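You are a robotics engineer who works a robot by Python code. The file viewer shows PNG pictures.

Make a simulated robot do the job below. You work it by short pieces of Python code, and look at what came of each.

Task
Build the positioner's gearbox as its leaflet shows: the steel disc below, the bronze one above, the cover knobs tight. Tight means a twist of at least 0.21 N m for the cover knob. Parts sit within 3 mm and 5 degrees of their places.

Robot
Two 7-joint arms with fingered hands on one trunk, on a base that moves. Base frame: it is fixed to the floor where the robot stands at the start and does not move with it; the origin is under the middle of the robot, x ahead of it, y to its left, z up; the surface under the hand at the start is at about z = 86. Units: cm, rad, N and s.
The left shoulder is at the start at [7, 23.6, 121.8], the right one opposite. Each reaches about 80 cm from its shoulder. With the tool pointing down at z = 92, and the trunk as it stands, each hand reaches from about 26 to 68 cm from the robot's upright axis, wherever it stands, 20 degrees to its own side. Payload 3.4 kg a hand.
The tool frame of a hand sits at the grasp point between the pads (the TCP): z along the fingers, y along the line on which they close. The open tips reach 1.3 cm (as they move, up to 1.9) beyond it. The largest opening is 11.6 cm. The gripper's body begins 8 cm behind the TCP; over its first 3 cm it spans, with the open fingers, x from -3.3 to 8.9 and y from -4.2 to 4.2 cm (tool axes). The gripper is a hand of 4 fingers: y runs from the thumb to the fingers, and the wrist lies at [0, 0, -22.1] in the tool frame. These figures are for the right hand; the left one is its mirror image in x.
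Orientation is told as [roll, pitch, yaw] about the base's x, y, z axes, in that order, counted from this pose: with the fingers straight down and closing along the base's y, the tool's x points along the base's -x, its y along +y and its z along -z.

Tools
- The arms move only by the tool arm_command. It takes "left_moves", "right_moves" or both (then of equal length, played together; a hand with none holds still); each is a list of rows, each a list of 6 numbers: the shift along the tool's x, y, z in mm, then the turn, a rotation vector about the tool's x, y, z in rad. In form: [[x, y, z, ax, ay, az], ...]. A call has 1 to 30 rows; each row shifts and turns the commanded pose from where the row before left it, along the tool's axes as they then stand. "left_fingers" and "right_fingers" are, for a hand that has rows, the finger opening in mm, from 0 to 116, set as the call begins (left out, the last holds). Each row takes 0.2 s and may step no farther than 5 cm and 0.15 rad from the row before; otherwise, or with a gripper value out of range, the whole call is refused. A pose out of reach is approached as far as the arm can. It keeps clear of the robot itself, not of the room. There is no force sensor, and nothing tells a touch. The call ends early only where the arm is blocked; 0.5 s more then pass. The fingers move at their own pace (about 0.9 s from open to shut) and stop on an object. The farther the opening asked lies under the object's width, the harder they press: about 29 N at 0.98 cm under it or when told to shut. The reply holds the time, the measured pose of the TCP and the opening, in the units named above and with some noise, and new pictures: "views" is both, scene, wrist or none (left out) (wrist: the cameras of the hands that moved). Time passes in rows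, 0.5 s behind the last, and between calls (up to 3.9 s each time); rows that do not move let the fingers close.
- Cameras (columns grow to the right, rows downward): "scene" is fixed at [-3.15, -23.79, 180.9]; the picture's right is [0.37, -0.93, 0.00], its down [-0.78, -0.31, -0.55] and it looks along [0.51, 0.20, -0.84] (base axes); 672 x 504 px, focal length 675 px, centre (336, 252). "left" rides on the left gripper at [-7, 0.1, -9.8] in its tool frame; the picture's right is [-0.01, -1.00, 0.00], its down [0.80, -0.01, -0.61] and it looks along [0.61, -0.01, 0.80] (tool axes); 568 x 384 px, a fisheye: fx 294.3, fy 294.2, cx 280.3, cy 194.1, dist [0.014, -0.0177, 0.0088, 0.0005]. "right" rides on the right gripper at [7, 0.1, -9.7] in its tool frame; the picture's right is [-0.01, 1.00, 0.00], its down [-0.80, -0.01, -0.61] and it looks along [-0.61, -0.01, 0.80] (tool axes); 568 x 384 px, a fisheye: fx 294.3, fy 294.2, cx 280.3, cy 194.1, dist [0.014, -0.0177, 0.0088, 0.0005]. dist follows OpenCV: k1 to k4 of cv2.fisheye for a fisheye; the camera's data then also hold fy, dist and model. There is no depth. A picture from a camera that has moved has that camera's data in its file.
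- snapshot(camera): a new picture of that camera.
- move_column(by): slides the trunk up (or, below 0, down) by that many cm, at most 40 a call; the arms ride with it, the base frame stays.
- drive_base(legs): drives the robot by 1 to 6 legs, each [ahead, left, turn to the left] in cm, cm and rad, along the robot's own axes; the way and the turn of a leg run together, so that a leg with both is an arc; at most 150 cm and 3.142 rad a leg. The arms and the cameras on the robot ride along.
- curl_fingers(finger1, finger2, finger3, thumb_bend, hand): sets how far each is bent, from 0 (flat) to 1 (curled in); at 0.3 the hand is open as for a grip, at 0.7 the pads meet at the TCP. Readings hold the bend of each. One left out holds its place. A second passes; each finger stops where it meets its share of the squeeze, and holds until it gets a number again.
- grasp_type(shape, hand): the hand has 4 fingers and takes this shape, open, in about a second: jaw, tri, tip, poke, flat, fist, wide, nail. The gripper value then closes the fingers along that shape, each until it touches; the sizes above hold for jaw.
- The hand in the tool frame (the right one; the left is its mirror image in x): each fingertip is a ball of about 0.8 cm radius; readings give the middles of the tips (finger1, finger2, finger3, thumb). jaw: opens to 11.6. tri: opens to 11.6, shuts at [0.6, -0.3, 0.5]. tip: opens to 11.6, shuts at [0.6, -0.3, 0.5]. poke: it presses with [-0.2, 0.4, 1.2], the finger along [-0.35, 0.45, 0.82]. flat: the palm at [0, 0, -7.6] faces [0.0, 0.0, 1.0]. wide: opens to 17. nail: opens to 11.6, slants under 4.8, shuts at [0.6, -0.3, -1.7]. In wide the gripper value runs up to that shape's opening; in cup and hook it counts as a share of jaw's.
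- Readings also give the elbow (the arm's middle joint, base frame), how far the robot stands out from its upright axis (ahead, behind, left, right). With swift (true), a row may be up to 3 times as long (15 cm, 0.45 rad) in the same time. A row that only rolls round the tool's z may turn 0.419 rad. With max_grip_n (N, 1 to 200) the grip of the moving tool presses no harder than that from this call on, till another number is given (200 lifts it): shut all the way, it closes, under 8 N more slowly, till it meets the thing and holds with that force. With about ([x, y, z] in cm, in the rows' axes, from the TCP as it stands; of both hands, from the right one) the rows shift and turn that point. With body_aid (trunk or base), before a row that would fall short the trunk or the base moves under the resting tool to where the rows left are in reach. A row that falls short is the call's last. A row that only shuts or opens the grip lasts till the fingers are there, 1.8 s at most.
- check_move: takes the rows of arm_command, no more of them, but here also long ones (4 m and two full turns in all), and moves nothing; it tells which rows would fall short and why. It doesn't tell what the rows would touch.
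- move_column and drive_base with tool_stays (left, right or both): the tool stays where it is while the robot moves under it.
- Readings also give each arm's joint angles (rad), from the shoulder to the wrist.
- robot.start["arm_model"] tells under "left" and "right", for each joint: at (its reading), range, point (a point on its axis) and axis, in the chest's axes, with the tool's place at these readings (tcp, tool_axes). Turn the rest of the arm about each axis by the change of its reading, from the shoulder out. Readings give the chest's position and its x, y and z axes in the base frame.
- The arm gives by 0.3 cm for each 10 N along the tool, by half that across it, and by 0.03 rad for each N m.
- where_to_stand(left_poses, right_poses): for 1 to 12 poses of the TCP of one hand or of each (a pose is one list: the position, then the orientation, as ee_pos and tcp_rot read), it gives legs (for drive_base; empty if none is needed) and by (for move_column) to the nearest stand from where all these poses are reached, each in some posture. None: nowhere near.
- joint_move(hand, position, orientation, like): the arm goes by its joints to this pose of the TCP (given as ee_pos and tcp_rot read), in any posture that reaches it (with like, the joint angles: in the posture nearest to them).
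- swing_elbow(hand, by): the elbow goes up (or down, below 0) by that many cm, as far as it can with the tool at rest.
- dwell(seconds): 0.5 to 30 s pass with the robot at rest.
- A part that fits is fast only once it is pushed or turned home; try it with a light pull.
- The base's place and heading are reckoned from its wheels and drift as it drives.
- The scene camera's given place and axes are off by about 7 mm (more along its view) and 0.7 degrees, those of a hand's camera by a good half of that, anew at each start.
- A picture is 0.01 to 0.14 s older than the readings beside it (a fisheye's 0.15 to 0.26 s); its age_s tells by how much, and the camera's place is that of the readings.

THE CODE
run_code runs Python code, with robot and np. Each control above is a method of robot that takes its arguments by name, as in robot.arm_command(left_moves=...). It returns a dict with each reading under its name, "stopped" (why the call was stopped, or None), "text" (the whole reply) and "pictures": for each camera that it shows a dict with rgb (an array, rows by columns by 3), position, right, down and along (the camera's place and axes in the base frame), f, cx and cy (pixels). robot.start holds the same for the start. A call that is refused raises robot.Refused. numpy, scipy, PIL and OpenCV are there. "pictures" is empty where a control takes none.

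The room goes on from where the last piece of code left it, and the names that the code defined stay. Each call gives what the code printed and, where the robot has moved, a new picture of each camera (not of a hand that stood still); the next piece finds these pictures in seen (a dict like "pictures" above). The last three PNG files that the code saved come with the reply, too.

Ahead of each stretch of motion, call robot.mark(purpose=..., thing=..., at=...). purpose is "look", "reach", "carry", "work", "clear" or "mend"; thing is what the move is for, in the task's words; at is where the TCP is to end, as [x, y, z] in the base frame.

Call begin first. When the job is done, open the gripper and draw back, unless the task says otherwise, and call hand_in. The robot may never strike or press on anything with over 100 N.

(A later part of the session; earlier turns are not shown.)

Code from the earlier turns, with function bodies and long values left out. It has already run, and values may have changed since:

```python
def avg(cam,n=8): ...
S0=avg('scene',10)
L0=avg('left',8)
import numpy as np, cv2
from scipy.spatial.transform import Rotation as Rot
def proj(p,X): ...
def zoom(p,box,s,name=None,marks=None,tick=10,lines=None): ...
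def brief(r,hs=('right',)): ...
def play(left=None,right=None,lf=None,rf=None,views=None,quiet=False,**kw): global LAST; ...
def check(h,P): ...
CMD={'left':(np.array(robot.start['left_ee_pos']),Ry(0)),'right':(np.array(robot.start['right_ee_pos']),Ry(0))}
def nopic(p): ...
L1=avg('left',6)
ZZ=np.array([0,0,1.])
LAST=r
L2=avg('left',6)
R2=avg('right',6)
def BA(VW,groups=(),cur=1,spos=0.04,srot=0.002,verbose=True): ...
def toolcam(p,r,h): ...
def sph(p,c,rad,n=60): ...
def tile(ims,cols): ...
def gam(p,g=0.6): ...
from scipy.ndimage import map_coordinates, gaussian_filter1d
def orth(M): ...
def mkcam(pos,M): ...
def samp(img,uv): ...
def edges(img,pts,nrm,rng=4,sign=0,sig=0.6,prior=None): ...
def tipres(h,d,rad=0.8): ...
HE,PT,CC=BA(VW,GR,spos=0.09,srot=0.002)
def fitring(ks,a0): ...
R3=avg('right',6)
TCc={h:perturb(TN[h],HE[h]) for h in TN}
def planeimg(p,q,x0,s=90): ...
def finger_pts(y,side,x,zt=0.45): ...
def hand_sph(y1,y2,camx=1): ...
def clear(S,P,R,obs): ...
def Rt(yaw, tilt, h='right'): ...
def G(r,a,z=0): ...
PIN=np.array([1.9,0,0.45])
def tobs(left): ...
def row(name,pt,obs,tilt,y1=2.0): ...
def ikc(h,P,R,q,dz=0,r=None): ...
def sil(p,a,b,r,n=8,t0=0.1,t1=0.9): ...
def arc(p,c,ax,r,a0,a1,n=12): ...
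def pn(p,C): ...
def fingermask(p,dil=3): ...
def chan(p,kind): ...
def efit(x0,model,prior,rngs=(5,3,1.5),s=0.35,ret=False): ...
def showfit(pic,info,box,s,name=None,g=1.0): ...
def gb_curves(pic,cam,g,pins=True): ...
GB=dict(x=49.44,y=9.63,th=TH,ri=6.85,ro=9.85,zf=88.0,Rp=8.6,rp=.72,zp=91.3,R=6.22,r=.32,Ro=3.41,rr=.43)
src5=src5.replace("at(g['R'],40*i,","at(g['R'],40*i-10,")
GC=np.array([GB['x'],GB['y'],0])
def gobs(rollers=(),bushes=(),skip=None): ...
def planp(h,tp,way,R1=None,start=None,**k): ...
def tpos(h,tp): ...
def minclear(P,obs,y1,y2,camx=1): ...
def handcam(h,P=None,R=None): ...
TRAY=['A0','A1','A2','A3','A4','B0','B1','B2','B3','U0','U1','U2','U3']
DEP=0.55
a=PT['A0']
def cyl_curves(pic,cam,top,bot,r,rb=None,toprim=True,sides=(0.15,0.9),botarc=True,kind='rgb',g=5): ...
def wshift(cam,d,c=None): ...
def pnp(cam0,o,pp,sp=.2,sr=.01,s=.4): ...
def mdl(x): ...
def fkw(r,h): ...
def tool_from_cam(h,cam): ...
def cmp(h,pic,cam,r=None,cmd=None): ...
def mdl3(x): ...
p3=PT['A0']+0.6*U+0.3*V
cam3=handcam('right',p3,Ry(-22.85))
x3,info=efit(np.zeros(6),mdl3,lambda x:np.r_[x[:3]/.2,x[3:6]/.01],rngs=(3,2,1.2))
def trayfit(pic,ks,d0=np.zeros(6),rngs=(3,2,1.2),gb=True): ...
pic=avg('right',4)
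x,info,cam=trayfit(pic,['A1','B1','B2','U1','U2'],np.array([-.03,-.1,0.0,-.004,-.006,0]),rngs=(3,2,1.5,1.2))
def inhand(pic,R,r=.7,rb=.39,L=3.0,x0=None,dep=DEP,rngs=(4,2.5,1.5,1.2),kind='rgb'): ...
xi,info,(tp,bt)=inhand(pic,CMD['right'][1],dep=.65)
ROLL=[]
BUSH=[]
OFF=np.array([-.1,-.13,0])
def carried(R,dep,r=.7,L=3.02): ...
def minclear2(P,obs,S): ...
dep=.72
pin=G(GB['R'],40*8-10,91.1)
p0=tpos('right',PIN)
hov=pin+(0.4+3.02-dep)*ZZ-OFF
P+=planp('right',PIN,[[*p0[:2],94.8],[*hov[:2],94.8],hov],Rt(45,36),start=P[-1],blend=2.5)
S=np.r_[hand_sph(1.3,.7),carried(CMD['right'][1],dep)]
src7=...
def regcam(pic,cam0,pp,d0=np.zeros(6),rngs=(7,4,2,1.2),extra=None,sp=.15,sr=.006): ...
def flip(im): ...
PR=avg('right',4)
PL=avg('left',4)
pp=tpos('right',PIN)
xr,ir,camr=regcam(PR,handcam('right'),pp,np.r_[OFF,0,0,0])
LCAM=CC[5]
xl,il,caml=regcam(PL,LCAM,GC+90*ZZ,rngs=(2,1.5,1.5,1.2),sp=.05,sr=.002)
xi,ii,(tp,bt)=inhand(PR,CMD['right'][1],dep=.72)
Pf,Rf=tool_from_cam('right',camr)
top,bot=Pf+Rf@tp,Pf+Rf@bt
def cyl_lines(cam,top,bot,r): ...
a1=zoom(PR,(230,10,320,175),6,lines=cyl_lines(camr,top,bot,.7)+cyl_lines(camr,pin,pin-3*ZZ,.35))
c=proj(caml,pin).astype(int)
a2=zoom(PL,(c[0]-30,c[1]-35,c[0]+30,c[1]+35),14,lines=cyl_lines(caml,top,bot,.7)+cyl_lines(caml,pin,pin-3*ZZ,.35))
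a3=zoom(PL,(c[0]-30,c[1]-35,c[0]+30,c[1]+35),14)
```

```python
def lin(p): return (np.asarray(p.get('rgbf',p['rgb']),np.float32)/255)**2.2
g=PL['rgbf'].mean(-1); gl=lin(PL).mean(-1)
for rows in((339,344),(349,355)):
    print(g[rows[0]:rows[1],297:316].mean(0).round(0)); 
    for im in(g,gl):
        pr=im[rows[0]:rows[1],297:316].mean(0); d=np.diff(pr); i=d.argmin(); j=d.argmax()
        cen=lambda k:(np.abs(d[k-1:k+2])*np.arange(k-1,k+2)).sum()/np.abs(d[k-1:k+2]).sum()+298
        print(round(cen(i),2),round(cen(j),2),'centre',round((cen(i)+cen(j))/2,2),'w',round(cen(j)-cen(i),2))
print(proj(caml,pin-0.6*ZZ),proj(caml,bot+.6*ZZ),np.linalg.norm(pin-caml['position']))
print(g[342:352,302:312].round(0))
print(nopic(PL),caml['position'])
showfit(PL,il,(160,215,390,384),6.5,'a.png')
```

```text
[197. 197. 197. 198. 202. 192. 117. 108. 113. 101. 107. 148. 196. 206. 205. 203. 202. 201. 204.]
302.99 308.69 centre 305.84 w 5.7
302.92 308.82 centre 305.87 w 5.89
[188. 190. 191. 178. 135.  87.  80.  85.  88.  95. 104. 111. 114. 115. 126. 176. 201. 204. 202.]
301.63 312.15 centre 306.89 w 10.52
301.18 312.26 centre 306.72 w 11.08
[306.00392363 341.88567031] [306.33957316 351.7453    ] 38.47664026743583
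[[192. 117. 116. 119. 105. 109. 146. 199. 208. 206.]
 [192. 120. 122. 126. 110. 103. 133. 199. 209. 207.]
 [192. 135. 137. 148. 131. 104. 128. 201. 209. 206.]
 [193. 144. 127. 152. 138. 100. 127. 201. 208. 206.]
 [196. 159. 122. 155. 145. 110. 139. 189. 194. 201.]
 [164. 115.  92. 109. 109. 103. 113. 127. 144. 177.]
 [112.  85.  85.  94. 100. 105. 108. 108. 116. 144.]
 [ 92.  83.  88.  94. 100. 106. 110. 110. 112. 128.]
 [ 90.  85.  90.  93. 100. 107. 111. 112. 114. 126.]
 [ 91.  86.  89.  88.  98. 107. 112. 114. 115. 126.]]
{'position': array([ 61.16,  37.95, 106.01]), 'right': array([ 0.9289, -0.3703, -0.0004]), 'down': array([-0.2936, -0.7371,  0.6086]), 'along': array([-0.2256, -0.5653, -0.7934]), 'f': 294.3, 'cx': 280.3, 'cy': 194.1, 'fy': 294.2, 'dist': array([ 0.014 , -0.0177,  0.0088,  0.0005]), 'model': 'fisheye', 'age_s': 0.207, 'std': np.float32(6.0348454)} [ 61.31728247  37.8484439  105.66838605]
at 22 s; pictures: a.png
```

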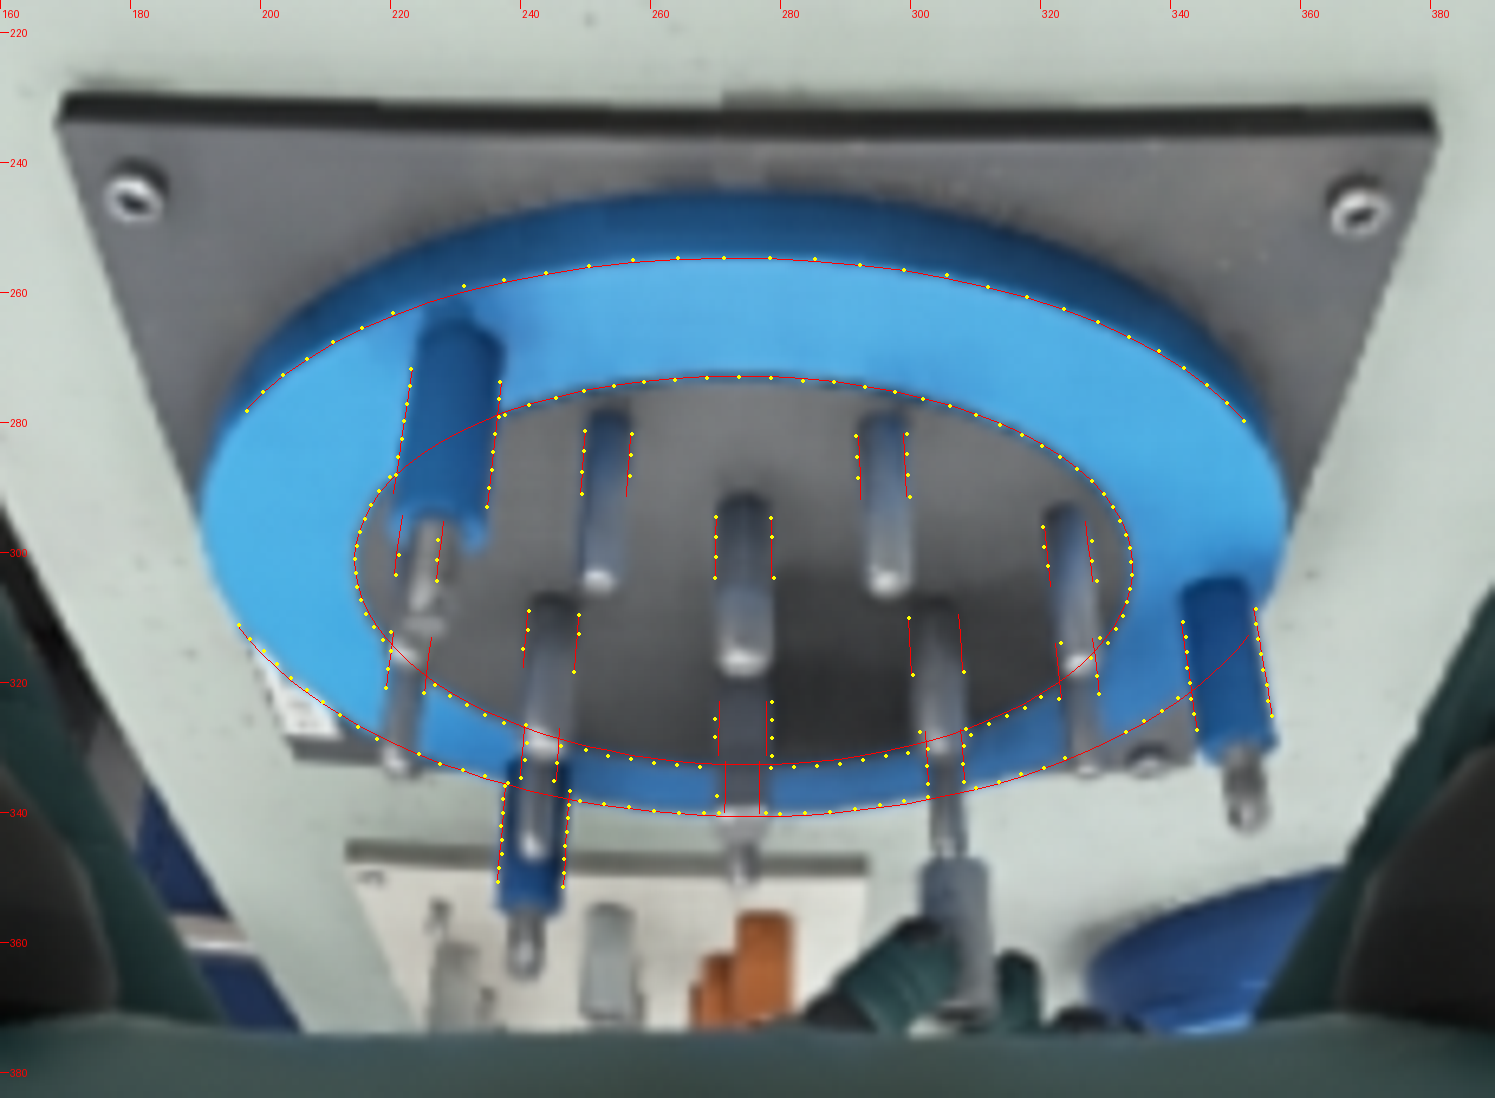

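```python
src8=r'''
def edges(img,pts,nrm,rng=4,sign=0,sig=0.6,prior=None,img2=None):
    t=np.arange(-rng-1.5,rng+1.51,.1); P=pts[:,None]+t[None,:,None]*nrm[:,None]
    def grad(im):
        g=gaussian_filter1d(samp(im,P),sig/.1,axis=1,order=1,mode='nearest')*10
        return np.linalg.norm(g,axis=-1) if g.ndim==3 else (np.abs(g) if sign==0 else g*sign)
    g=grad(img); gg=g*(np.abs(t)<=rng)[None]
    if prior: gg=gg*np.exp(-.5*(t/prior)**2)[None]
    k=gg.argmax(1); i=np.arange(len(k)); g2=g if img2 is None else grad(img2); g0=g[i,k]
    for it in range(15):
        kp=np.minimum(k+1,len(t)-1); km=np.maximum(k-1,0)
        k=np.where(g2[i,kp]>g2[i,k],kp,np.where(g2[i,km]>g2[i,k],km,k))
    return pts+t[k][:,None]*nrm,g0,t[k]
def chan2(p,kind): return chan({'rgb':lin(p)*255},kind)
'''
exec(src8)
src5=src5.replace("if key not in cache: cache[key]=chan(pic,kind)","if key not in cache: cache[key]=chan(pic,kind); cache[key+('l',)]=chan2(pic,kind)").replace("prior=rng*1.2)","prior=rng*1.2,img2=cache[key+('l',)])")
exec(src5)
# recalibrate the gearbox model with the unbiased edges, cameras refined too
views_g=[(L0,CC[1]),(L1,CC[3]),(L2,CC[5]),(R2,CC[6]),(R3,wshift(cam3,x3,p3)),(PR,camr),(S0,CC[0])]
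ks2=['ri','ro','Rp','rp','R','r','Ro','rr']
def mdl(x):
    g=dict(GB); g.update(zip(ks2,x)); return sum([gb_curves(p,wshift(c,x[8+6*i:14+6*i],GC+90*ZZ),g) for i,(p,c) in enumerate(views_g)],[])
x,info=efit(np.r_[[GB[k] for k in ks2],np.zeros(42)],mdl,lambda x:np.r_[(x[8:].reshape(-1,6)/[.05,.05,.05,.002,.002,.002]).ravel(),(x[4]-6.216)/.003],rngs=(1.5,1.2))
print(dict(zip(ks2,x[:8].round(3))),info['med'],x[8:].reshape(-1,6).round(3))
GB.update(zip(ks2,x[:8])); LCAM=wshift(CC[5],x[20:26],GC+90*ZZ)
def jointfit(PR,PL,pin,dep,r=.7,rb=.39,L=3.02,d0=None,show=True,useleft=True,pr=.35):
    cam0=handcam('right'); pp=tpos('right',PIN); R=CMD['right'][1]; d0=np.r_[OFF,0,0,0] if d0 is None else d0
    xr,ir,camr=regcam(PR,cam0,pp,d0)
    xi,ii,_=inhand(PR,R,r,rb,L,dep=dep)
    xl,il,caml=regcam(PL,LCAM,GC+90*ZZ,rngs=(2,1.5,1.5,1.2),sp=.04,sr=.0015)
    up=R.T@ZZ; ey=np.array([0,1.,0]); ef=np.cross(ey,up); ef*=-np.sign(ef[0]); g=dict(GB,rollers=ROLL,bushes=BUSH)
    def geo(x):
        cam=wshift(cam0,x[:6],pp); Pf,Rf=tool_from_cam('right',cam); y=x[6:]
        ax=up+y[3]*ef+y[4]*ey; ax/=np.linalg.norm(ax); top=PIN+y[0]*ef+y[1]*ey+ax*y[2]
        return cam,Pf+Rf@top,Pf+Rf@(top-ax*L)
    def m(x):
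        cam,top,bot=geo(x); M=gb_curves(PR,cam,g)+cyl_curves(PR,cam,top,bot,r,rb,sides=(.08,.6))
        M+=[(PR,cam,C,'rgb',0,6) for C in sil(cam,pin-3*ZZ,pin,pr,8,.45,.9)]
        if useleft: M+=[(PL,caml,C,'rgb',0,10) for C in sil(caml,bot,top,r,8,.08,.4)]+[(PL,caml,arc(caml,bot,top-bot,r-.03,-50,50,6),'rgb',0,10)]
        return M
    x,info=efit(np.r_[xr,xi],m,lambda x:np.r_[(x[:3]-d0[:3])/.12,x[3:6]/.005,x[6]/.08,x[7]/.1,(x[8]-dep)/.15,x[9:]/.03],rngs=(2,1.5,1.2))
    cam,top,bot=geo(x); f=R@ef; s=R@ey
    print('cam',x[:6].round(3),'inhand',x[6:9].round(2),np.degrees(x[9:]).round(1),'n',info['n'],round(info['med'],2))
    print('bottom-pin',(bot-pin).round(3),'fwd %.3f side %.3f'%((bot-pin)@f,(bot-pin)@s),'top-pin fwd %.3f side %.3f'%((top-pin)@f,(top-pin)@s))
    if show:
        c=proj(caml,pin).astype(int)
        ims=[zoom(PR,(230,10,320,175),5,lines=cyl_lines(cam,top,bot,r)+cyl_lines(cam,pin,pin-3*ZZ,pr)),zoom(PR,(230,10,320,175),5),
             zoom(PL,(c[0]-18,c[1]-33,c[0]+18,c[1]+33),12.5,lines=cyl_lines(caml,top,bot,r)+cyl_lines(caml,pin,pin-3*ZZ,pr)),zoom(PL,(c[0]-18,c[1]-33,c[0]+18,c[1]+33),12.5)]
        tile([flip(i) for i in ims],4).save('a.png')
    return x,top,bot
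pin=G(GB['R'],310,91.1)
xj,top,bot=jointfit(PR,PL,pin,.72)
xj,top,bot=jointfit(PR,PL,pin,.72,useleft=False,show=False)
```

```text
{'ri': np.float64(7.043), 'ro': np.float64(9.766), 'Rp': np.float64(8.619), 'rp': np.float64(0.688), 'R': np.float64(6.219), 'r': np.float64(0.36), 'Ro': np.float64(3.409), 'rr': np.float64(0.461)} 0.10708966541375056 [[ 0.015 -0.007 -0.018 -0.001  0.     0.   ]
 [ 0.027 -0.     0.017 -0.001 -0.003 -0.001]
 [-0.035 -0.059 -0.04   0.011 -0.003  0.   ]
 [ 0.023  0.031 -0.057 -0.001  0.003  0.   ]
 [ 0.006  0.016 -0.016 -0.001  0.004 -0.001]
 [-0.008 -0.015  0.021 -0.006  0.001 -0.   ]
 [ 0.004  0.017  0.002 -0.001  0.001  0.002]]
inhand fwd,side,dep [0.004 0.008 0.754] lean [-0.4  1.5] sd [0.037 0.004 0.02  0.008 0.003] 50 0.21
cam [-0.077  0.094 -0.115  0.002  0.002  0.004] inhand [0.01 0.01 0.75] [-0.3  1.5] n 201 0.21
bottom-pin [0.058 0.19  0.318] fwd 0.125 side 0.154 top-pin fwd 0.111 side 0.227
inhand fwd,side,dep [0.004 0.008 0.754] lean [-0.4  1.5] sd [0.037 0.004 0.02  0.008 0.003] 50 0.21
cam [-0.077  0.094 -0.115  0.002  0.002  0.004] inhand [0.01 0.01 0.75] [-0.3  1.5] n 201 0.21
bottom-pin [0.058 0.19  0.318] fwd 0.125 side 0.154 top-pin fwd 0.111 side 0.227
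at 22 s; pictures: a.png
```

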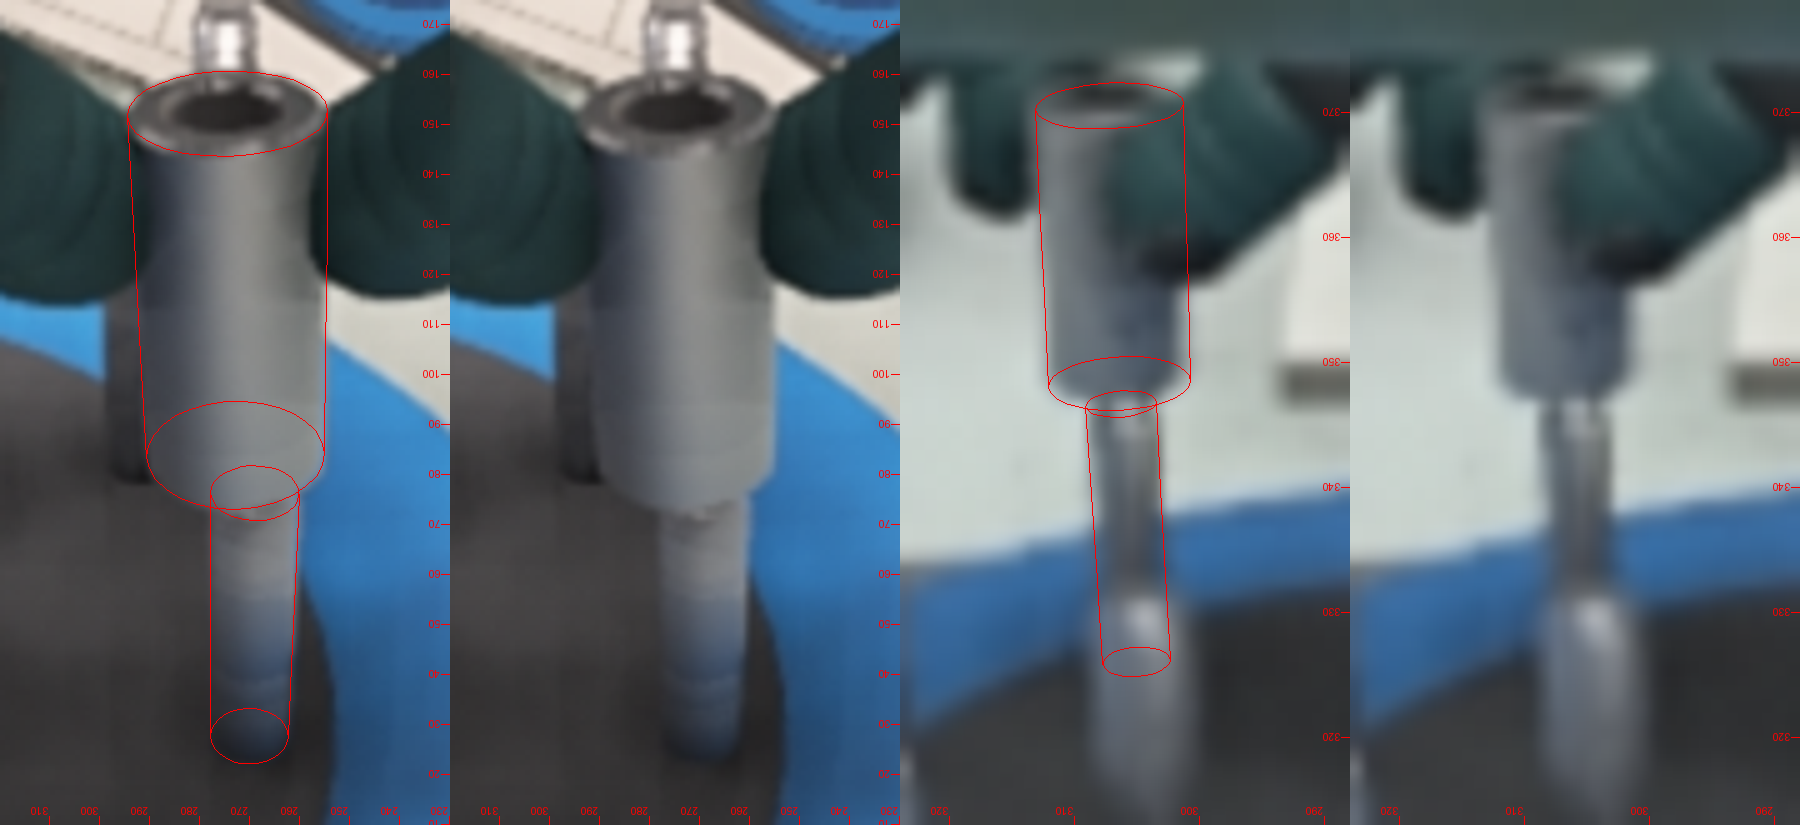

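```python
def fingermask(p,dil=2):
    f=cv2.GaussianBlur(np.asarray(p['rgb']).astype(np.float32),(0,0),1); R,Gc,B=f[...,0],f[...,1],f[...,2]
    m=((Gc-R>np.maximum(7,.2*Gc))&(B-Gc<.1*Gc+2)&(Gc-B<14)&(Gc<125)).astype(np.uint8); m=cv2.morphologyEx(m,cv2.MORPH_OPEN,np.ones((5,5),np.uint8))
    return cv2.dilate(m,np.ones((2*dil+1,2*dil+1),np.uint8))>0
xj,top,bot=jointfit(PR,PL,pin,.72,show=False)
e=bot-pin; p0=tpos('right',PIN); p1=p0-[e[0],e[1],0]
P=planp('right',PIN,[p1],n=1); P+=[P[-1]]
P+=planp('right',PIN,[p1-(e[2]+0.6)*ZZ],n=4,ease=False,start=P[-1])
r=play(right=P+[P[-1]]*2)
PR=avg('right',2); PL=avg('left',2)
xj2,top,bot=jointfit(PR,PL,pin,.75,d0=xj[:6])
```

```text
inhand fwd,side,dep [0.006 0.008 0.753] lean [-0.4  1.5] sd [0.036 0.004 0.019 0.008 0.003] 50 0.21
cam [-0.069  0.099 -0.095  0.001  0.003  0.004] inhand [-0.01  0.01  0.76] [-0.6  1.6] n 221 0.2
bottom-pin [0.058 0.189 0.347] fwd 0.125 side 0.153 top-pin fwd 0.104 side 0.229
right t=24.0 pos [52.51  4.09 94.25] rpy [  0.   -35.92  22.52] err [ 0.01 -0.01 -0.08] [-0.03  0.07  0.27] w 0.78 stopped None
   tips [[1.84, 0.78, 0.3], [-1.94, 0.62, 0.19], [-1.97, -0.6, 0.24], [1.76, -1.02, 0.49]] q [1.232, 0.696, -1.503, 1.876, 1.002, -0.953, -1.073]
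inhand fwd,side,dep [-0.044 -0.083  0.73 ] lean [-7.  -4.5] sd [0.054 0.009 0.033 0.015 0.005] 33 0.23
cam [-0.019 -0.191  0.001  0.003 -0.003  0.003] inhand [-0.18 -0.06  0.8 ] [-7.  -4.1] n 208 0.2
bottom-pin [ 0.071 -0.116 -0.439] fwd 0.022 side -0.134 top-pin fwd -0.353 side -0.355
at 24 s; pictures: scene, right, a.png
```

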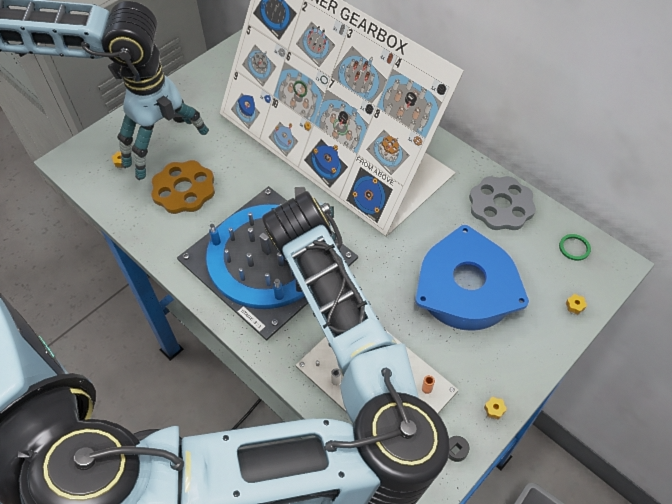

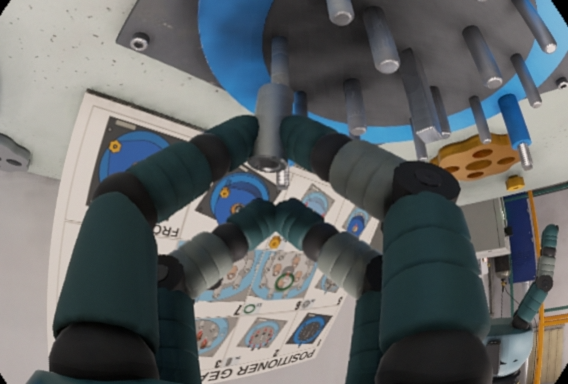

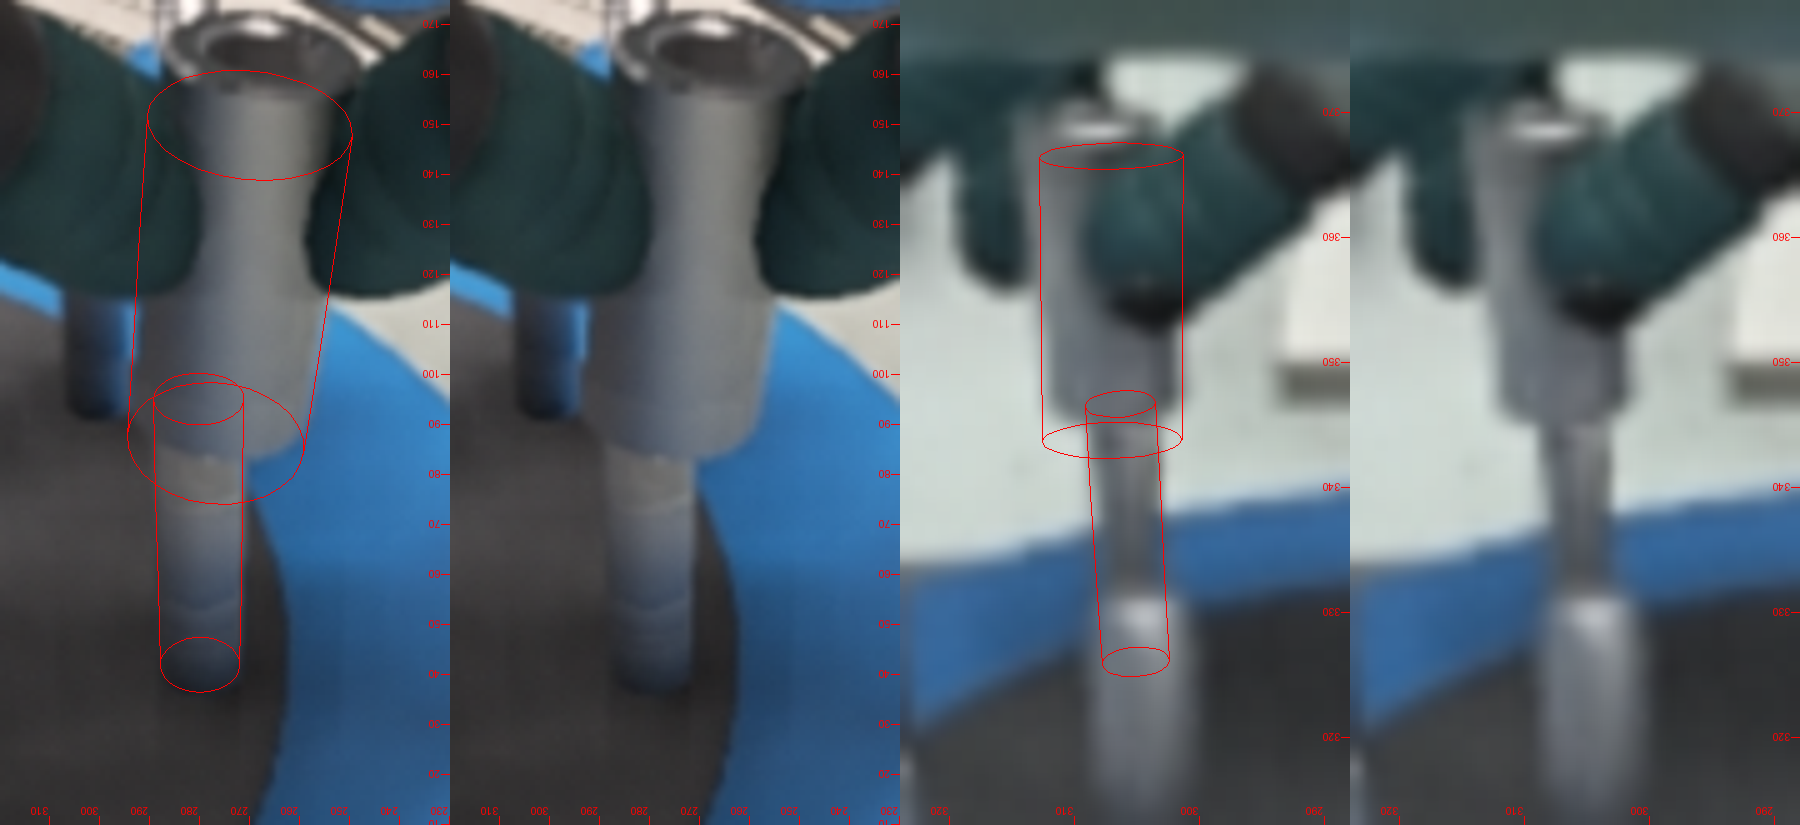

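```python
PR=avg('right',6); PL=avg('left',4)
R=CMD['right'][1]
xi,ii,(tp,bt)=inhand(PR,R,dep=1.25,x0=np.array([0,-.1,1.25,0,-.08]),rngs=(3,2,1.5,1.2))
showfit(PR,ii,(225,60,325,185),8,'a.png',g=.7)
zoom(gam(PR,.7),(190,50,370,250),6,'b.png',lines=[sph(TCc['right'],t,.74) for t in LAST['right_fingertips']])
print(LAST['text'])
```

```text
inhand fwd,side,dep [-0.007 -0.1    1.205] lean [-1.7 -5.8] sd [0.04  0.006 0.021 0.013 0.004] 45 0.2
clock: 24.0
left_ee_pos: [58.49, 31.35, 96.36]
left_tcp_rot: [0.0, 0.0, 1.182]
left_grip_width: 11.59
left_shape: jaw
left_bend: [0.3, 0.3, 0.3, 0.3]
left_fingertips: [[-1.93, 6.6, 0.5], [1.91, 6.62, 0.51], [1.83, -6.54, 0.48], [-1.89, -6.66, 0.48]]
left_joint angles: [1.522, 0.977, -1.651, 1.794, -1.606, 1.459, 0.815]
left_elbow: [46.97, 59.1, 120.6]
right_ee_pos: [52.51, 4.09, 94.25]
right_tcp_rot: [0.0, -0.627, 0.393]
right_grip_width: 0.78
right_shape: tri
right_bend: [0.71, 0.72, 0.72, 0.67]
right_fingertips: [[1.84, 0.78, 0.3], [-1.94, 0.62, 0.19], [-1.97, -0.6, 0.24], [1.76, -1.02, 0.49]]
right_joint angles: [1.232, 0.696, -1.503, 1.876, 1.002, -0.953, -1.073]
right_elbow: [19.13, -19.8, 114.58]
right joints allow a turn about the tool's z of: [4.887, -2.793]
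trunk travel left (down, up): [-72.5, 21.5]
robot x, y, heading: [7.52, 27.31, -0.385]
stands out: [54.4, 26.6, 49.9, 46.6]
chest position: [5.32, 26.15, 122.12]
chest axes: [[0.9265, -0.3761, 0.0134], [0.3759, 0.9266, 0.0121], [-0.017, -0.0062, 0.9998]]
at 24 s; pictures: a.png, b.png
```

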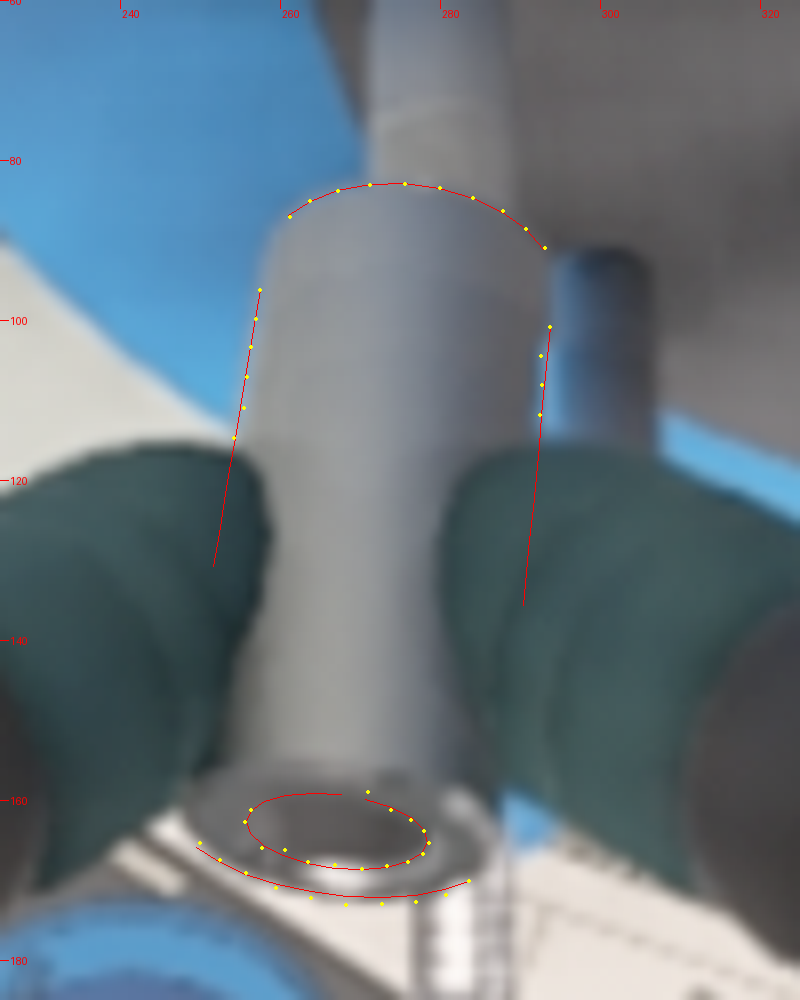

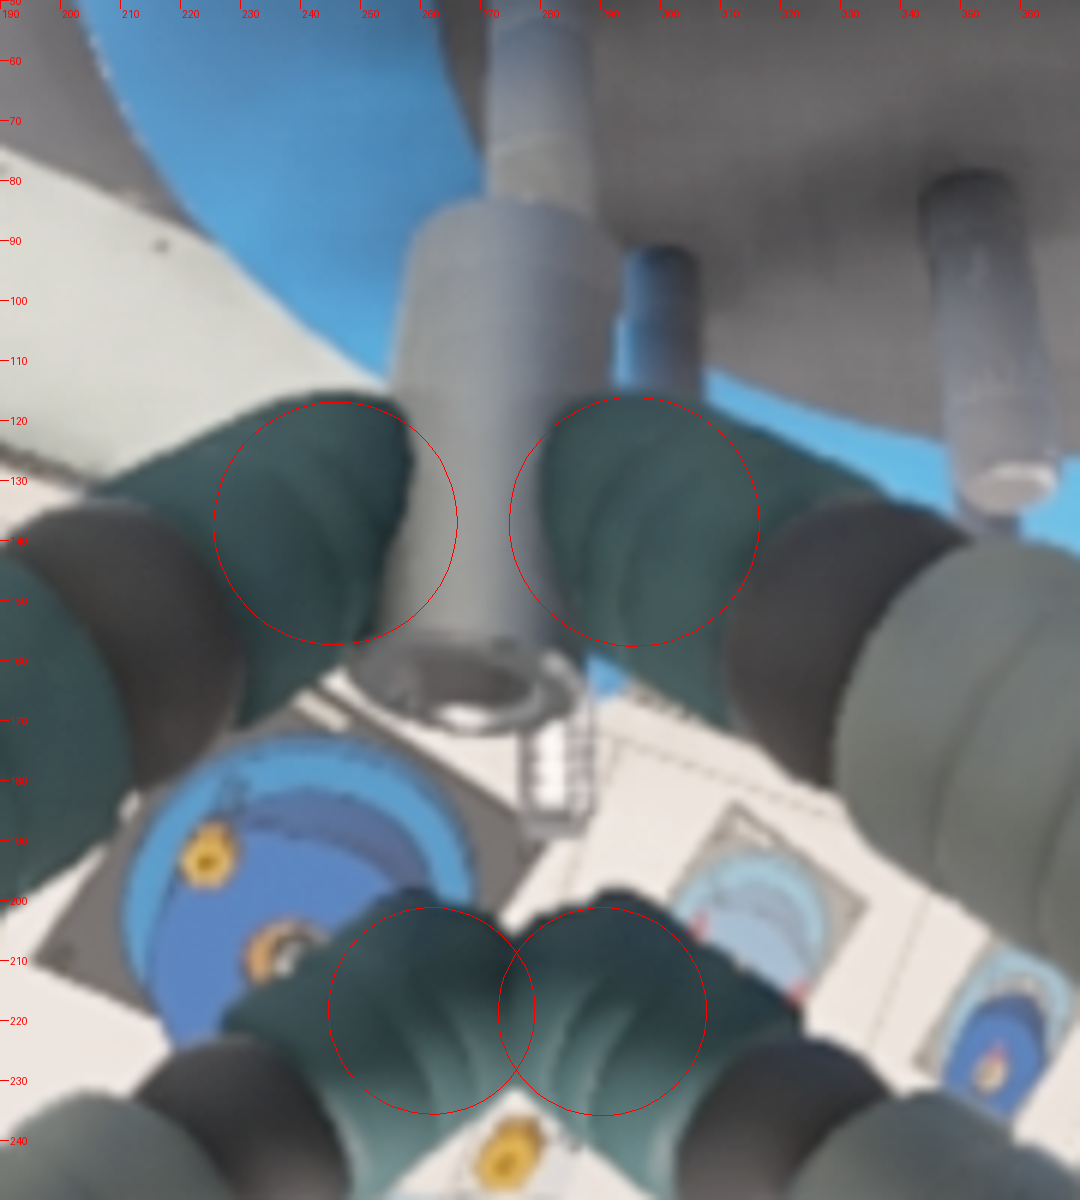

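```python
robot.mark(purpose='mend',thing='steel roller',at=list(CMD['right'][0]+0.6*ZZ))
R=CMD['right'][1]; side=R@np.array([0,1.,0]); fwd=np.cross(side,ZZ)
# lean the hand about the forward axis so that the roller stands upright again
R1=Rot.from_rotvec(fwd*np.radians(-4.0)).as_matrix()@R
print((R1@R.T@(ZZ-0.1*side))@side)
p0=tpos('right',PIN)
P=planp('right',PIN,[p0+0.45*ZZ],n=1)
P+=planp('right',PIN,[p0+0.6*ZZ+0.27*side],R1,n=2,start=P[-1])
r=play(right=P+[P[-1]]*3,max_grip_n=6,views='wrist'); pa=r['pictures']['right']
r2=robot.dwell(seconds=0.6); LAST=r2; brief(r2)
PR=avg('right',4); PL=avg('left',4)
for p in(pa,PR):
    xr,ir,camr=regcam(p,handcam('right'),tpos('right',PIN),np.r_[OFF,0,0,0]); print(xr.round(3),ir['med'])
xj,top,bot=jointfit(PR,PL,pin,1.15)
```

```text
-0.029999931281857198
right t=25.6 pos [52.42  4.44 94.93] rpy [ -5.1  -35.98  25.61] err [ 0.06 -0.01 -0.  ] [-0.08 -0.13  0.37] w 0.51 stopped None
   tips [[1.83, 0.99, 0.52], [-1.89, 0.91, 0.32], [-1.86, -0.91, 0.46], [1.81, -1.09, 0.55]] q [1.244, 0.679, -1.513, 1.911, 0.915, -1.005, -1.023]
right t=26.2 pos [52.43  4.45 94.93] rpy [ -5.1  -35.98  25.61] err [ 0.07  0.   -0.  ] [-0.08 -0.13  0.37] w 0.46 stopped None
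   tips [[1.93, 1.08, 0.55], [-1.91, 1.04, 0.37], [-1.92, -1.02, 0.43], [1.78, -1.01, 0.5]] q [1.244, 0.679, -1.513, 1.909, 0.915, -1.005, -1.023]
[ 0.052 -0.226 -0.171  0.002 -0.004  0.004] 0.19367791638813533
[ 0.051 -0.233 -0.182  0.003 -0.004  0.004] 0.1884837340026725
inhand fwd,side,dep [0.143 0.006 1.001] lean [0.4 1.6] sd [0.033 0.005 0.017 0.009 0.004] 46 0.13
cam [ 0.052 -0.213 -0.159  0.001 -0.004  0.003] inhand [0.03 0.02 1.06] [-0.8  1.7] n 215 0.2
bottom-pin [ 0.067 -0.035  0.239] fwd 0.049 side -0.074 top-pin fwd -0.004 side -0.194
at 26 s; pictures: scene, right, a.png
```

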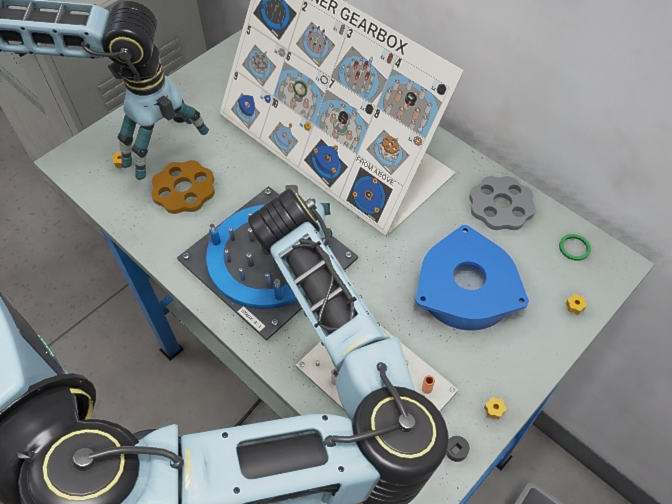

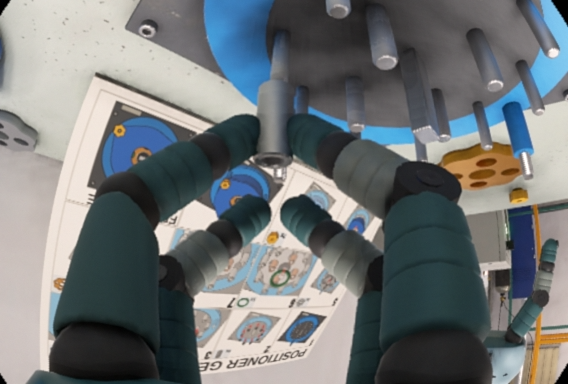

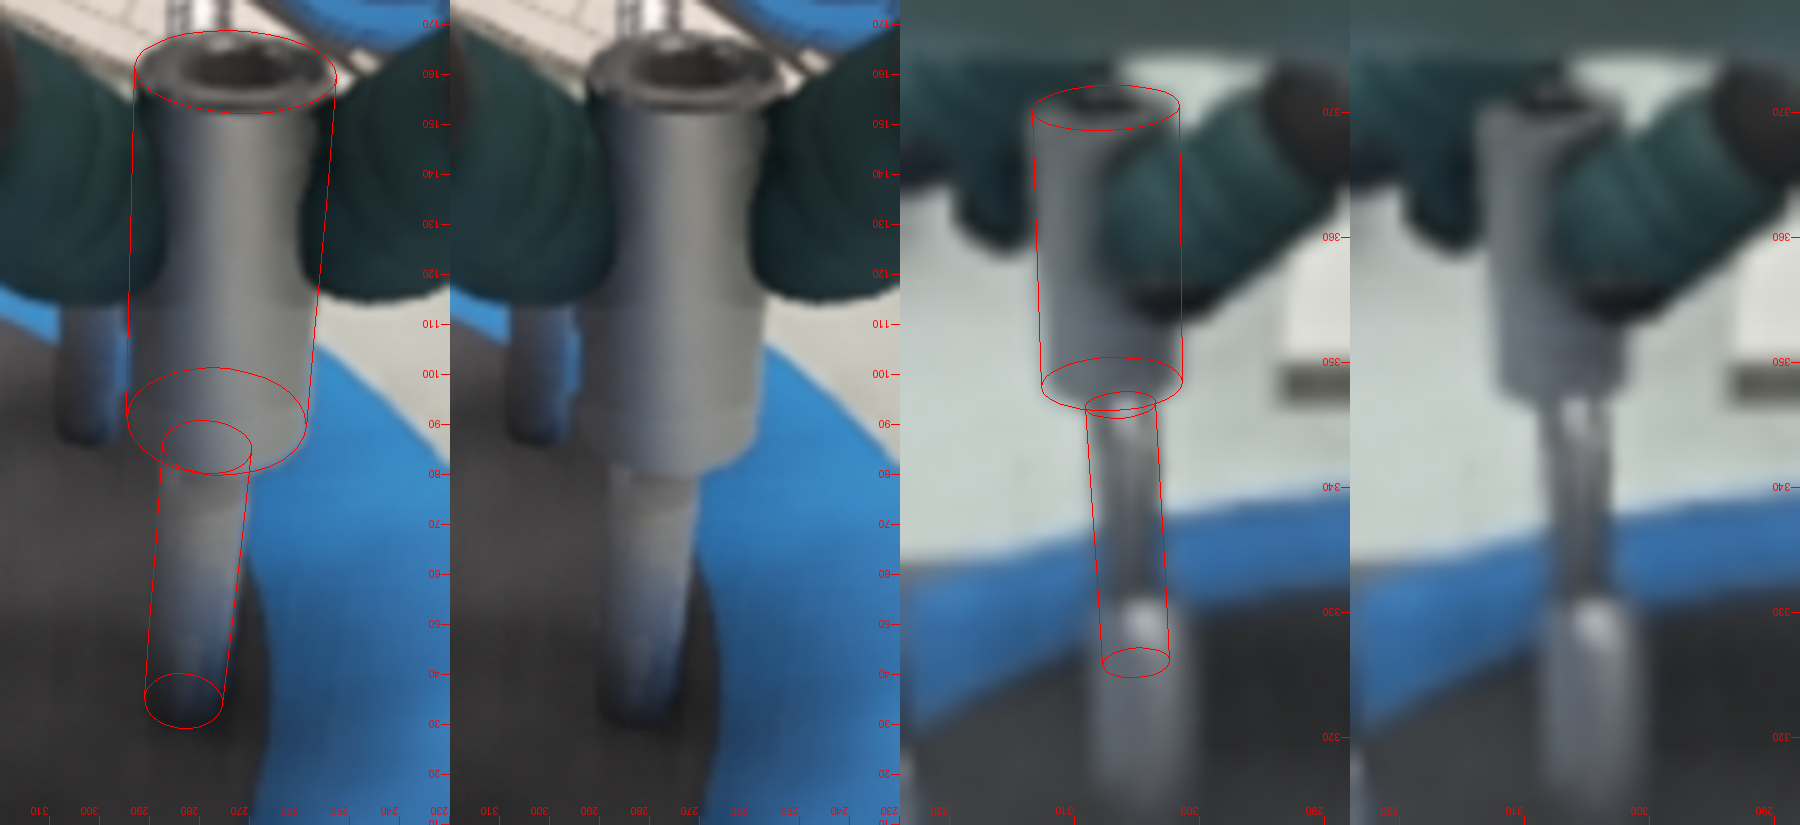

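```python
e=bot-pin; p0=tpos('right',PIN)
P=planp('right',PIN,[p0-[e[0],e[1],0.1]],n=1)
r=play(right=P+[P[-1]]*2)
PR=avg('right',3); PL=avg('left',3)
xj,top,bot=jointfit(PR,PL,pin,1.06,d0=xj[:6])
```

```text
right t=26.9 pos [52.35  4.44 94.88] rpy [ -5.04 -36.04  25.55] err [ 0.06 -0.04  0.05] [-0.01 -0.16  0.35] w 0.41 stopped None
   tips [[1.93, 1.08, 0.55], [-1.91, 1.04, 0.37], [-1.92, -1.02, 0.43], [1.78, -1.09, 0.55]] q [1.243, 0.679, -1.515, 1.913, 0.911, -1.007, -1.019]
inhand fwd,side,dep [0.17  0.011 0.972] lean [0.5 1.5] sd [0.039 0.005 0.021 0.01  0.004] 49 0.21
cam [ 0.053 -0.224 -0.081  0.001 -0.003  0.003] inhand [0.05 0.02 1.03] [-0.6  1.2] n 217 0.2
bottom-pin [0.003 0.008 0.186] fwd 0.006 side -0.007 top-pin fwd -0.035 side -0.153
at 27 s; pictures: scene, a.png
```

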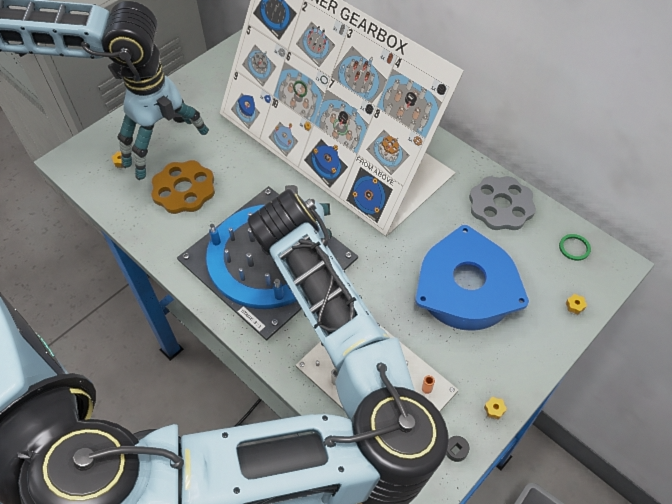

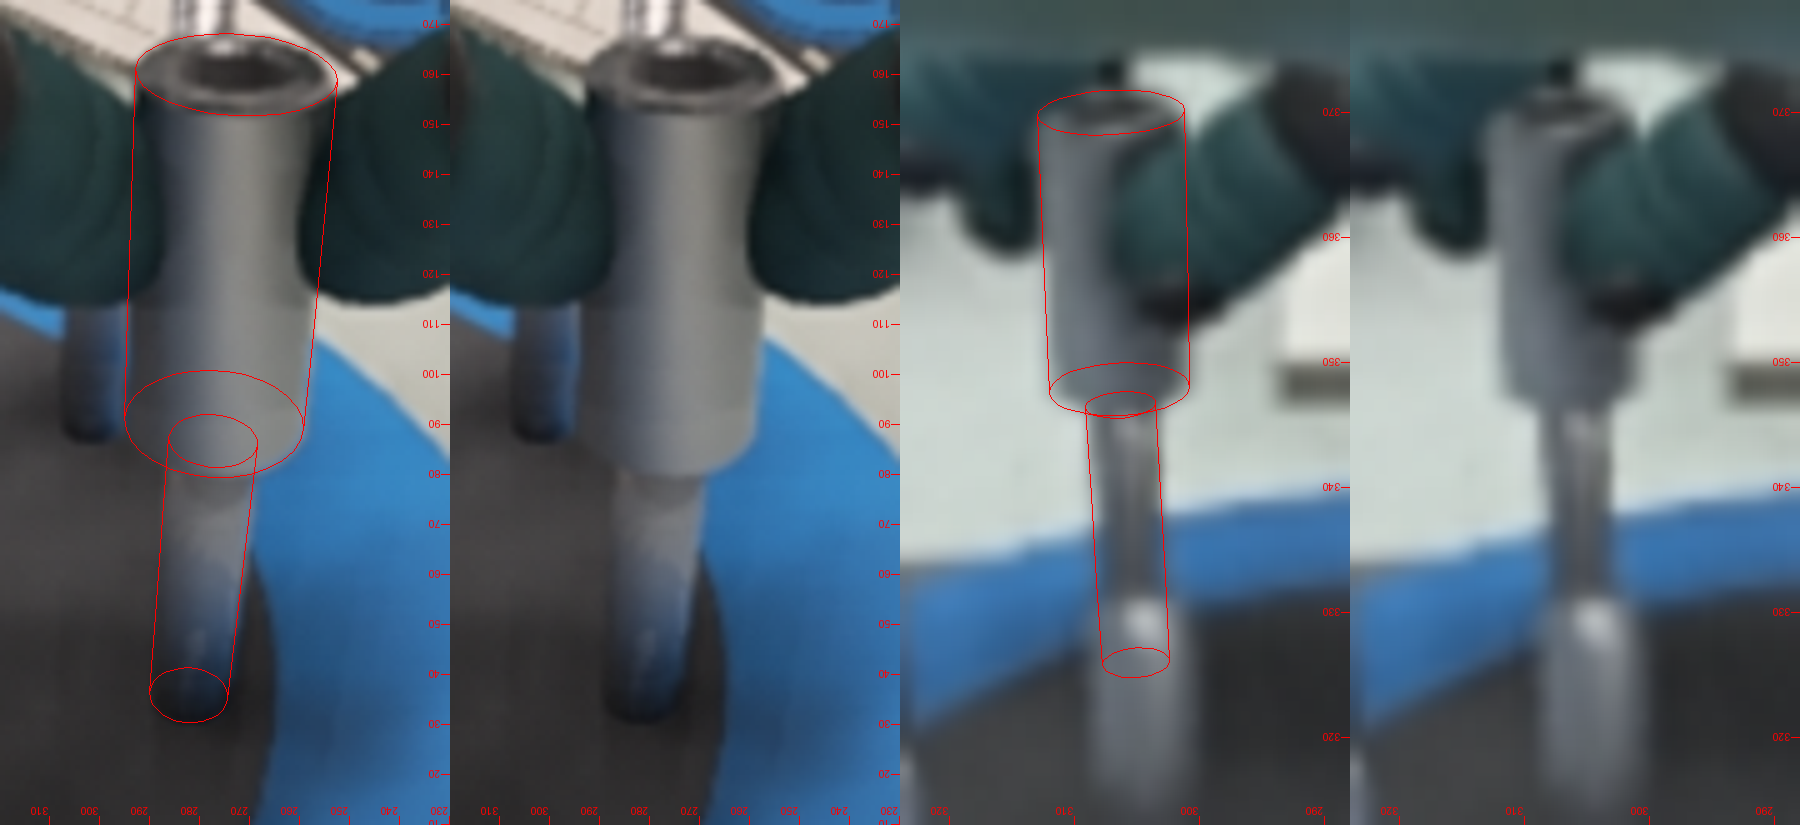

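```python
robot.mark(purpose='carry',thing='steel roller',at=list(CMD['right'][0]-2.6*ZZ))
p0=tpos('right',PIN)
P=planp('right',PIN,[p0-0.75*ZZ],n=3,ease=False)
r=play(right=P+[P[-1]]*2)
PR=avg('right',3); PL=avg('left',3)
xj,top,bot=jointfit(PR,PL,pin,1.03,d0=xj[:6])
```

```text
right t=28.0 pos [52.34  4.48 94.12] rpy [ -4.98 -36.04  25.5 ] err [ 0.05 -0.    0.04] [ 0.03 -0.14  0.32] w 0.41 stopped None
   tips [[1.93, 1.08, 0.55], [-1.91, 1.04, 0.37], [-1.92, -1.02, 0.43], [1.77, -0.94, 0.52]] q [1.229, 0.679, -1.522, 1.908, 0.894, -0.995, -1.016]
inhand fwd,side,dep [0.124 0.018 0.995] lean [-1.5  2.6] sd [0.038 0.006 0.02  0.01  0.004] 42 0.21
cam [-0.027 -0.196 -0.076  0.003 -0.003  0.003] inhand [0.04 0.02 1.03] [-1.9  2.5] n 192 0.2
bottom-pin [-0.022  0.021 -0.557] fwd -0.013 side 0.067 top-pin fwd -0.126 side -0.016
at 28 s; pictures: scene, right, a.png
```

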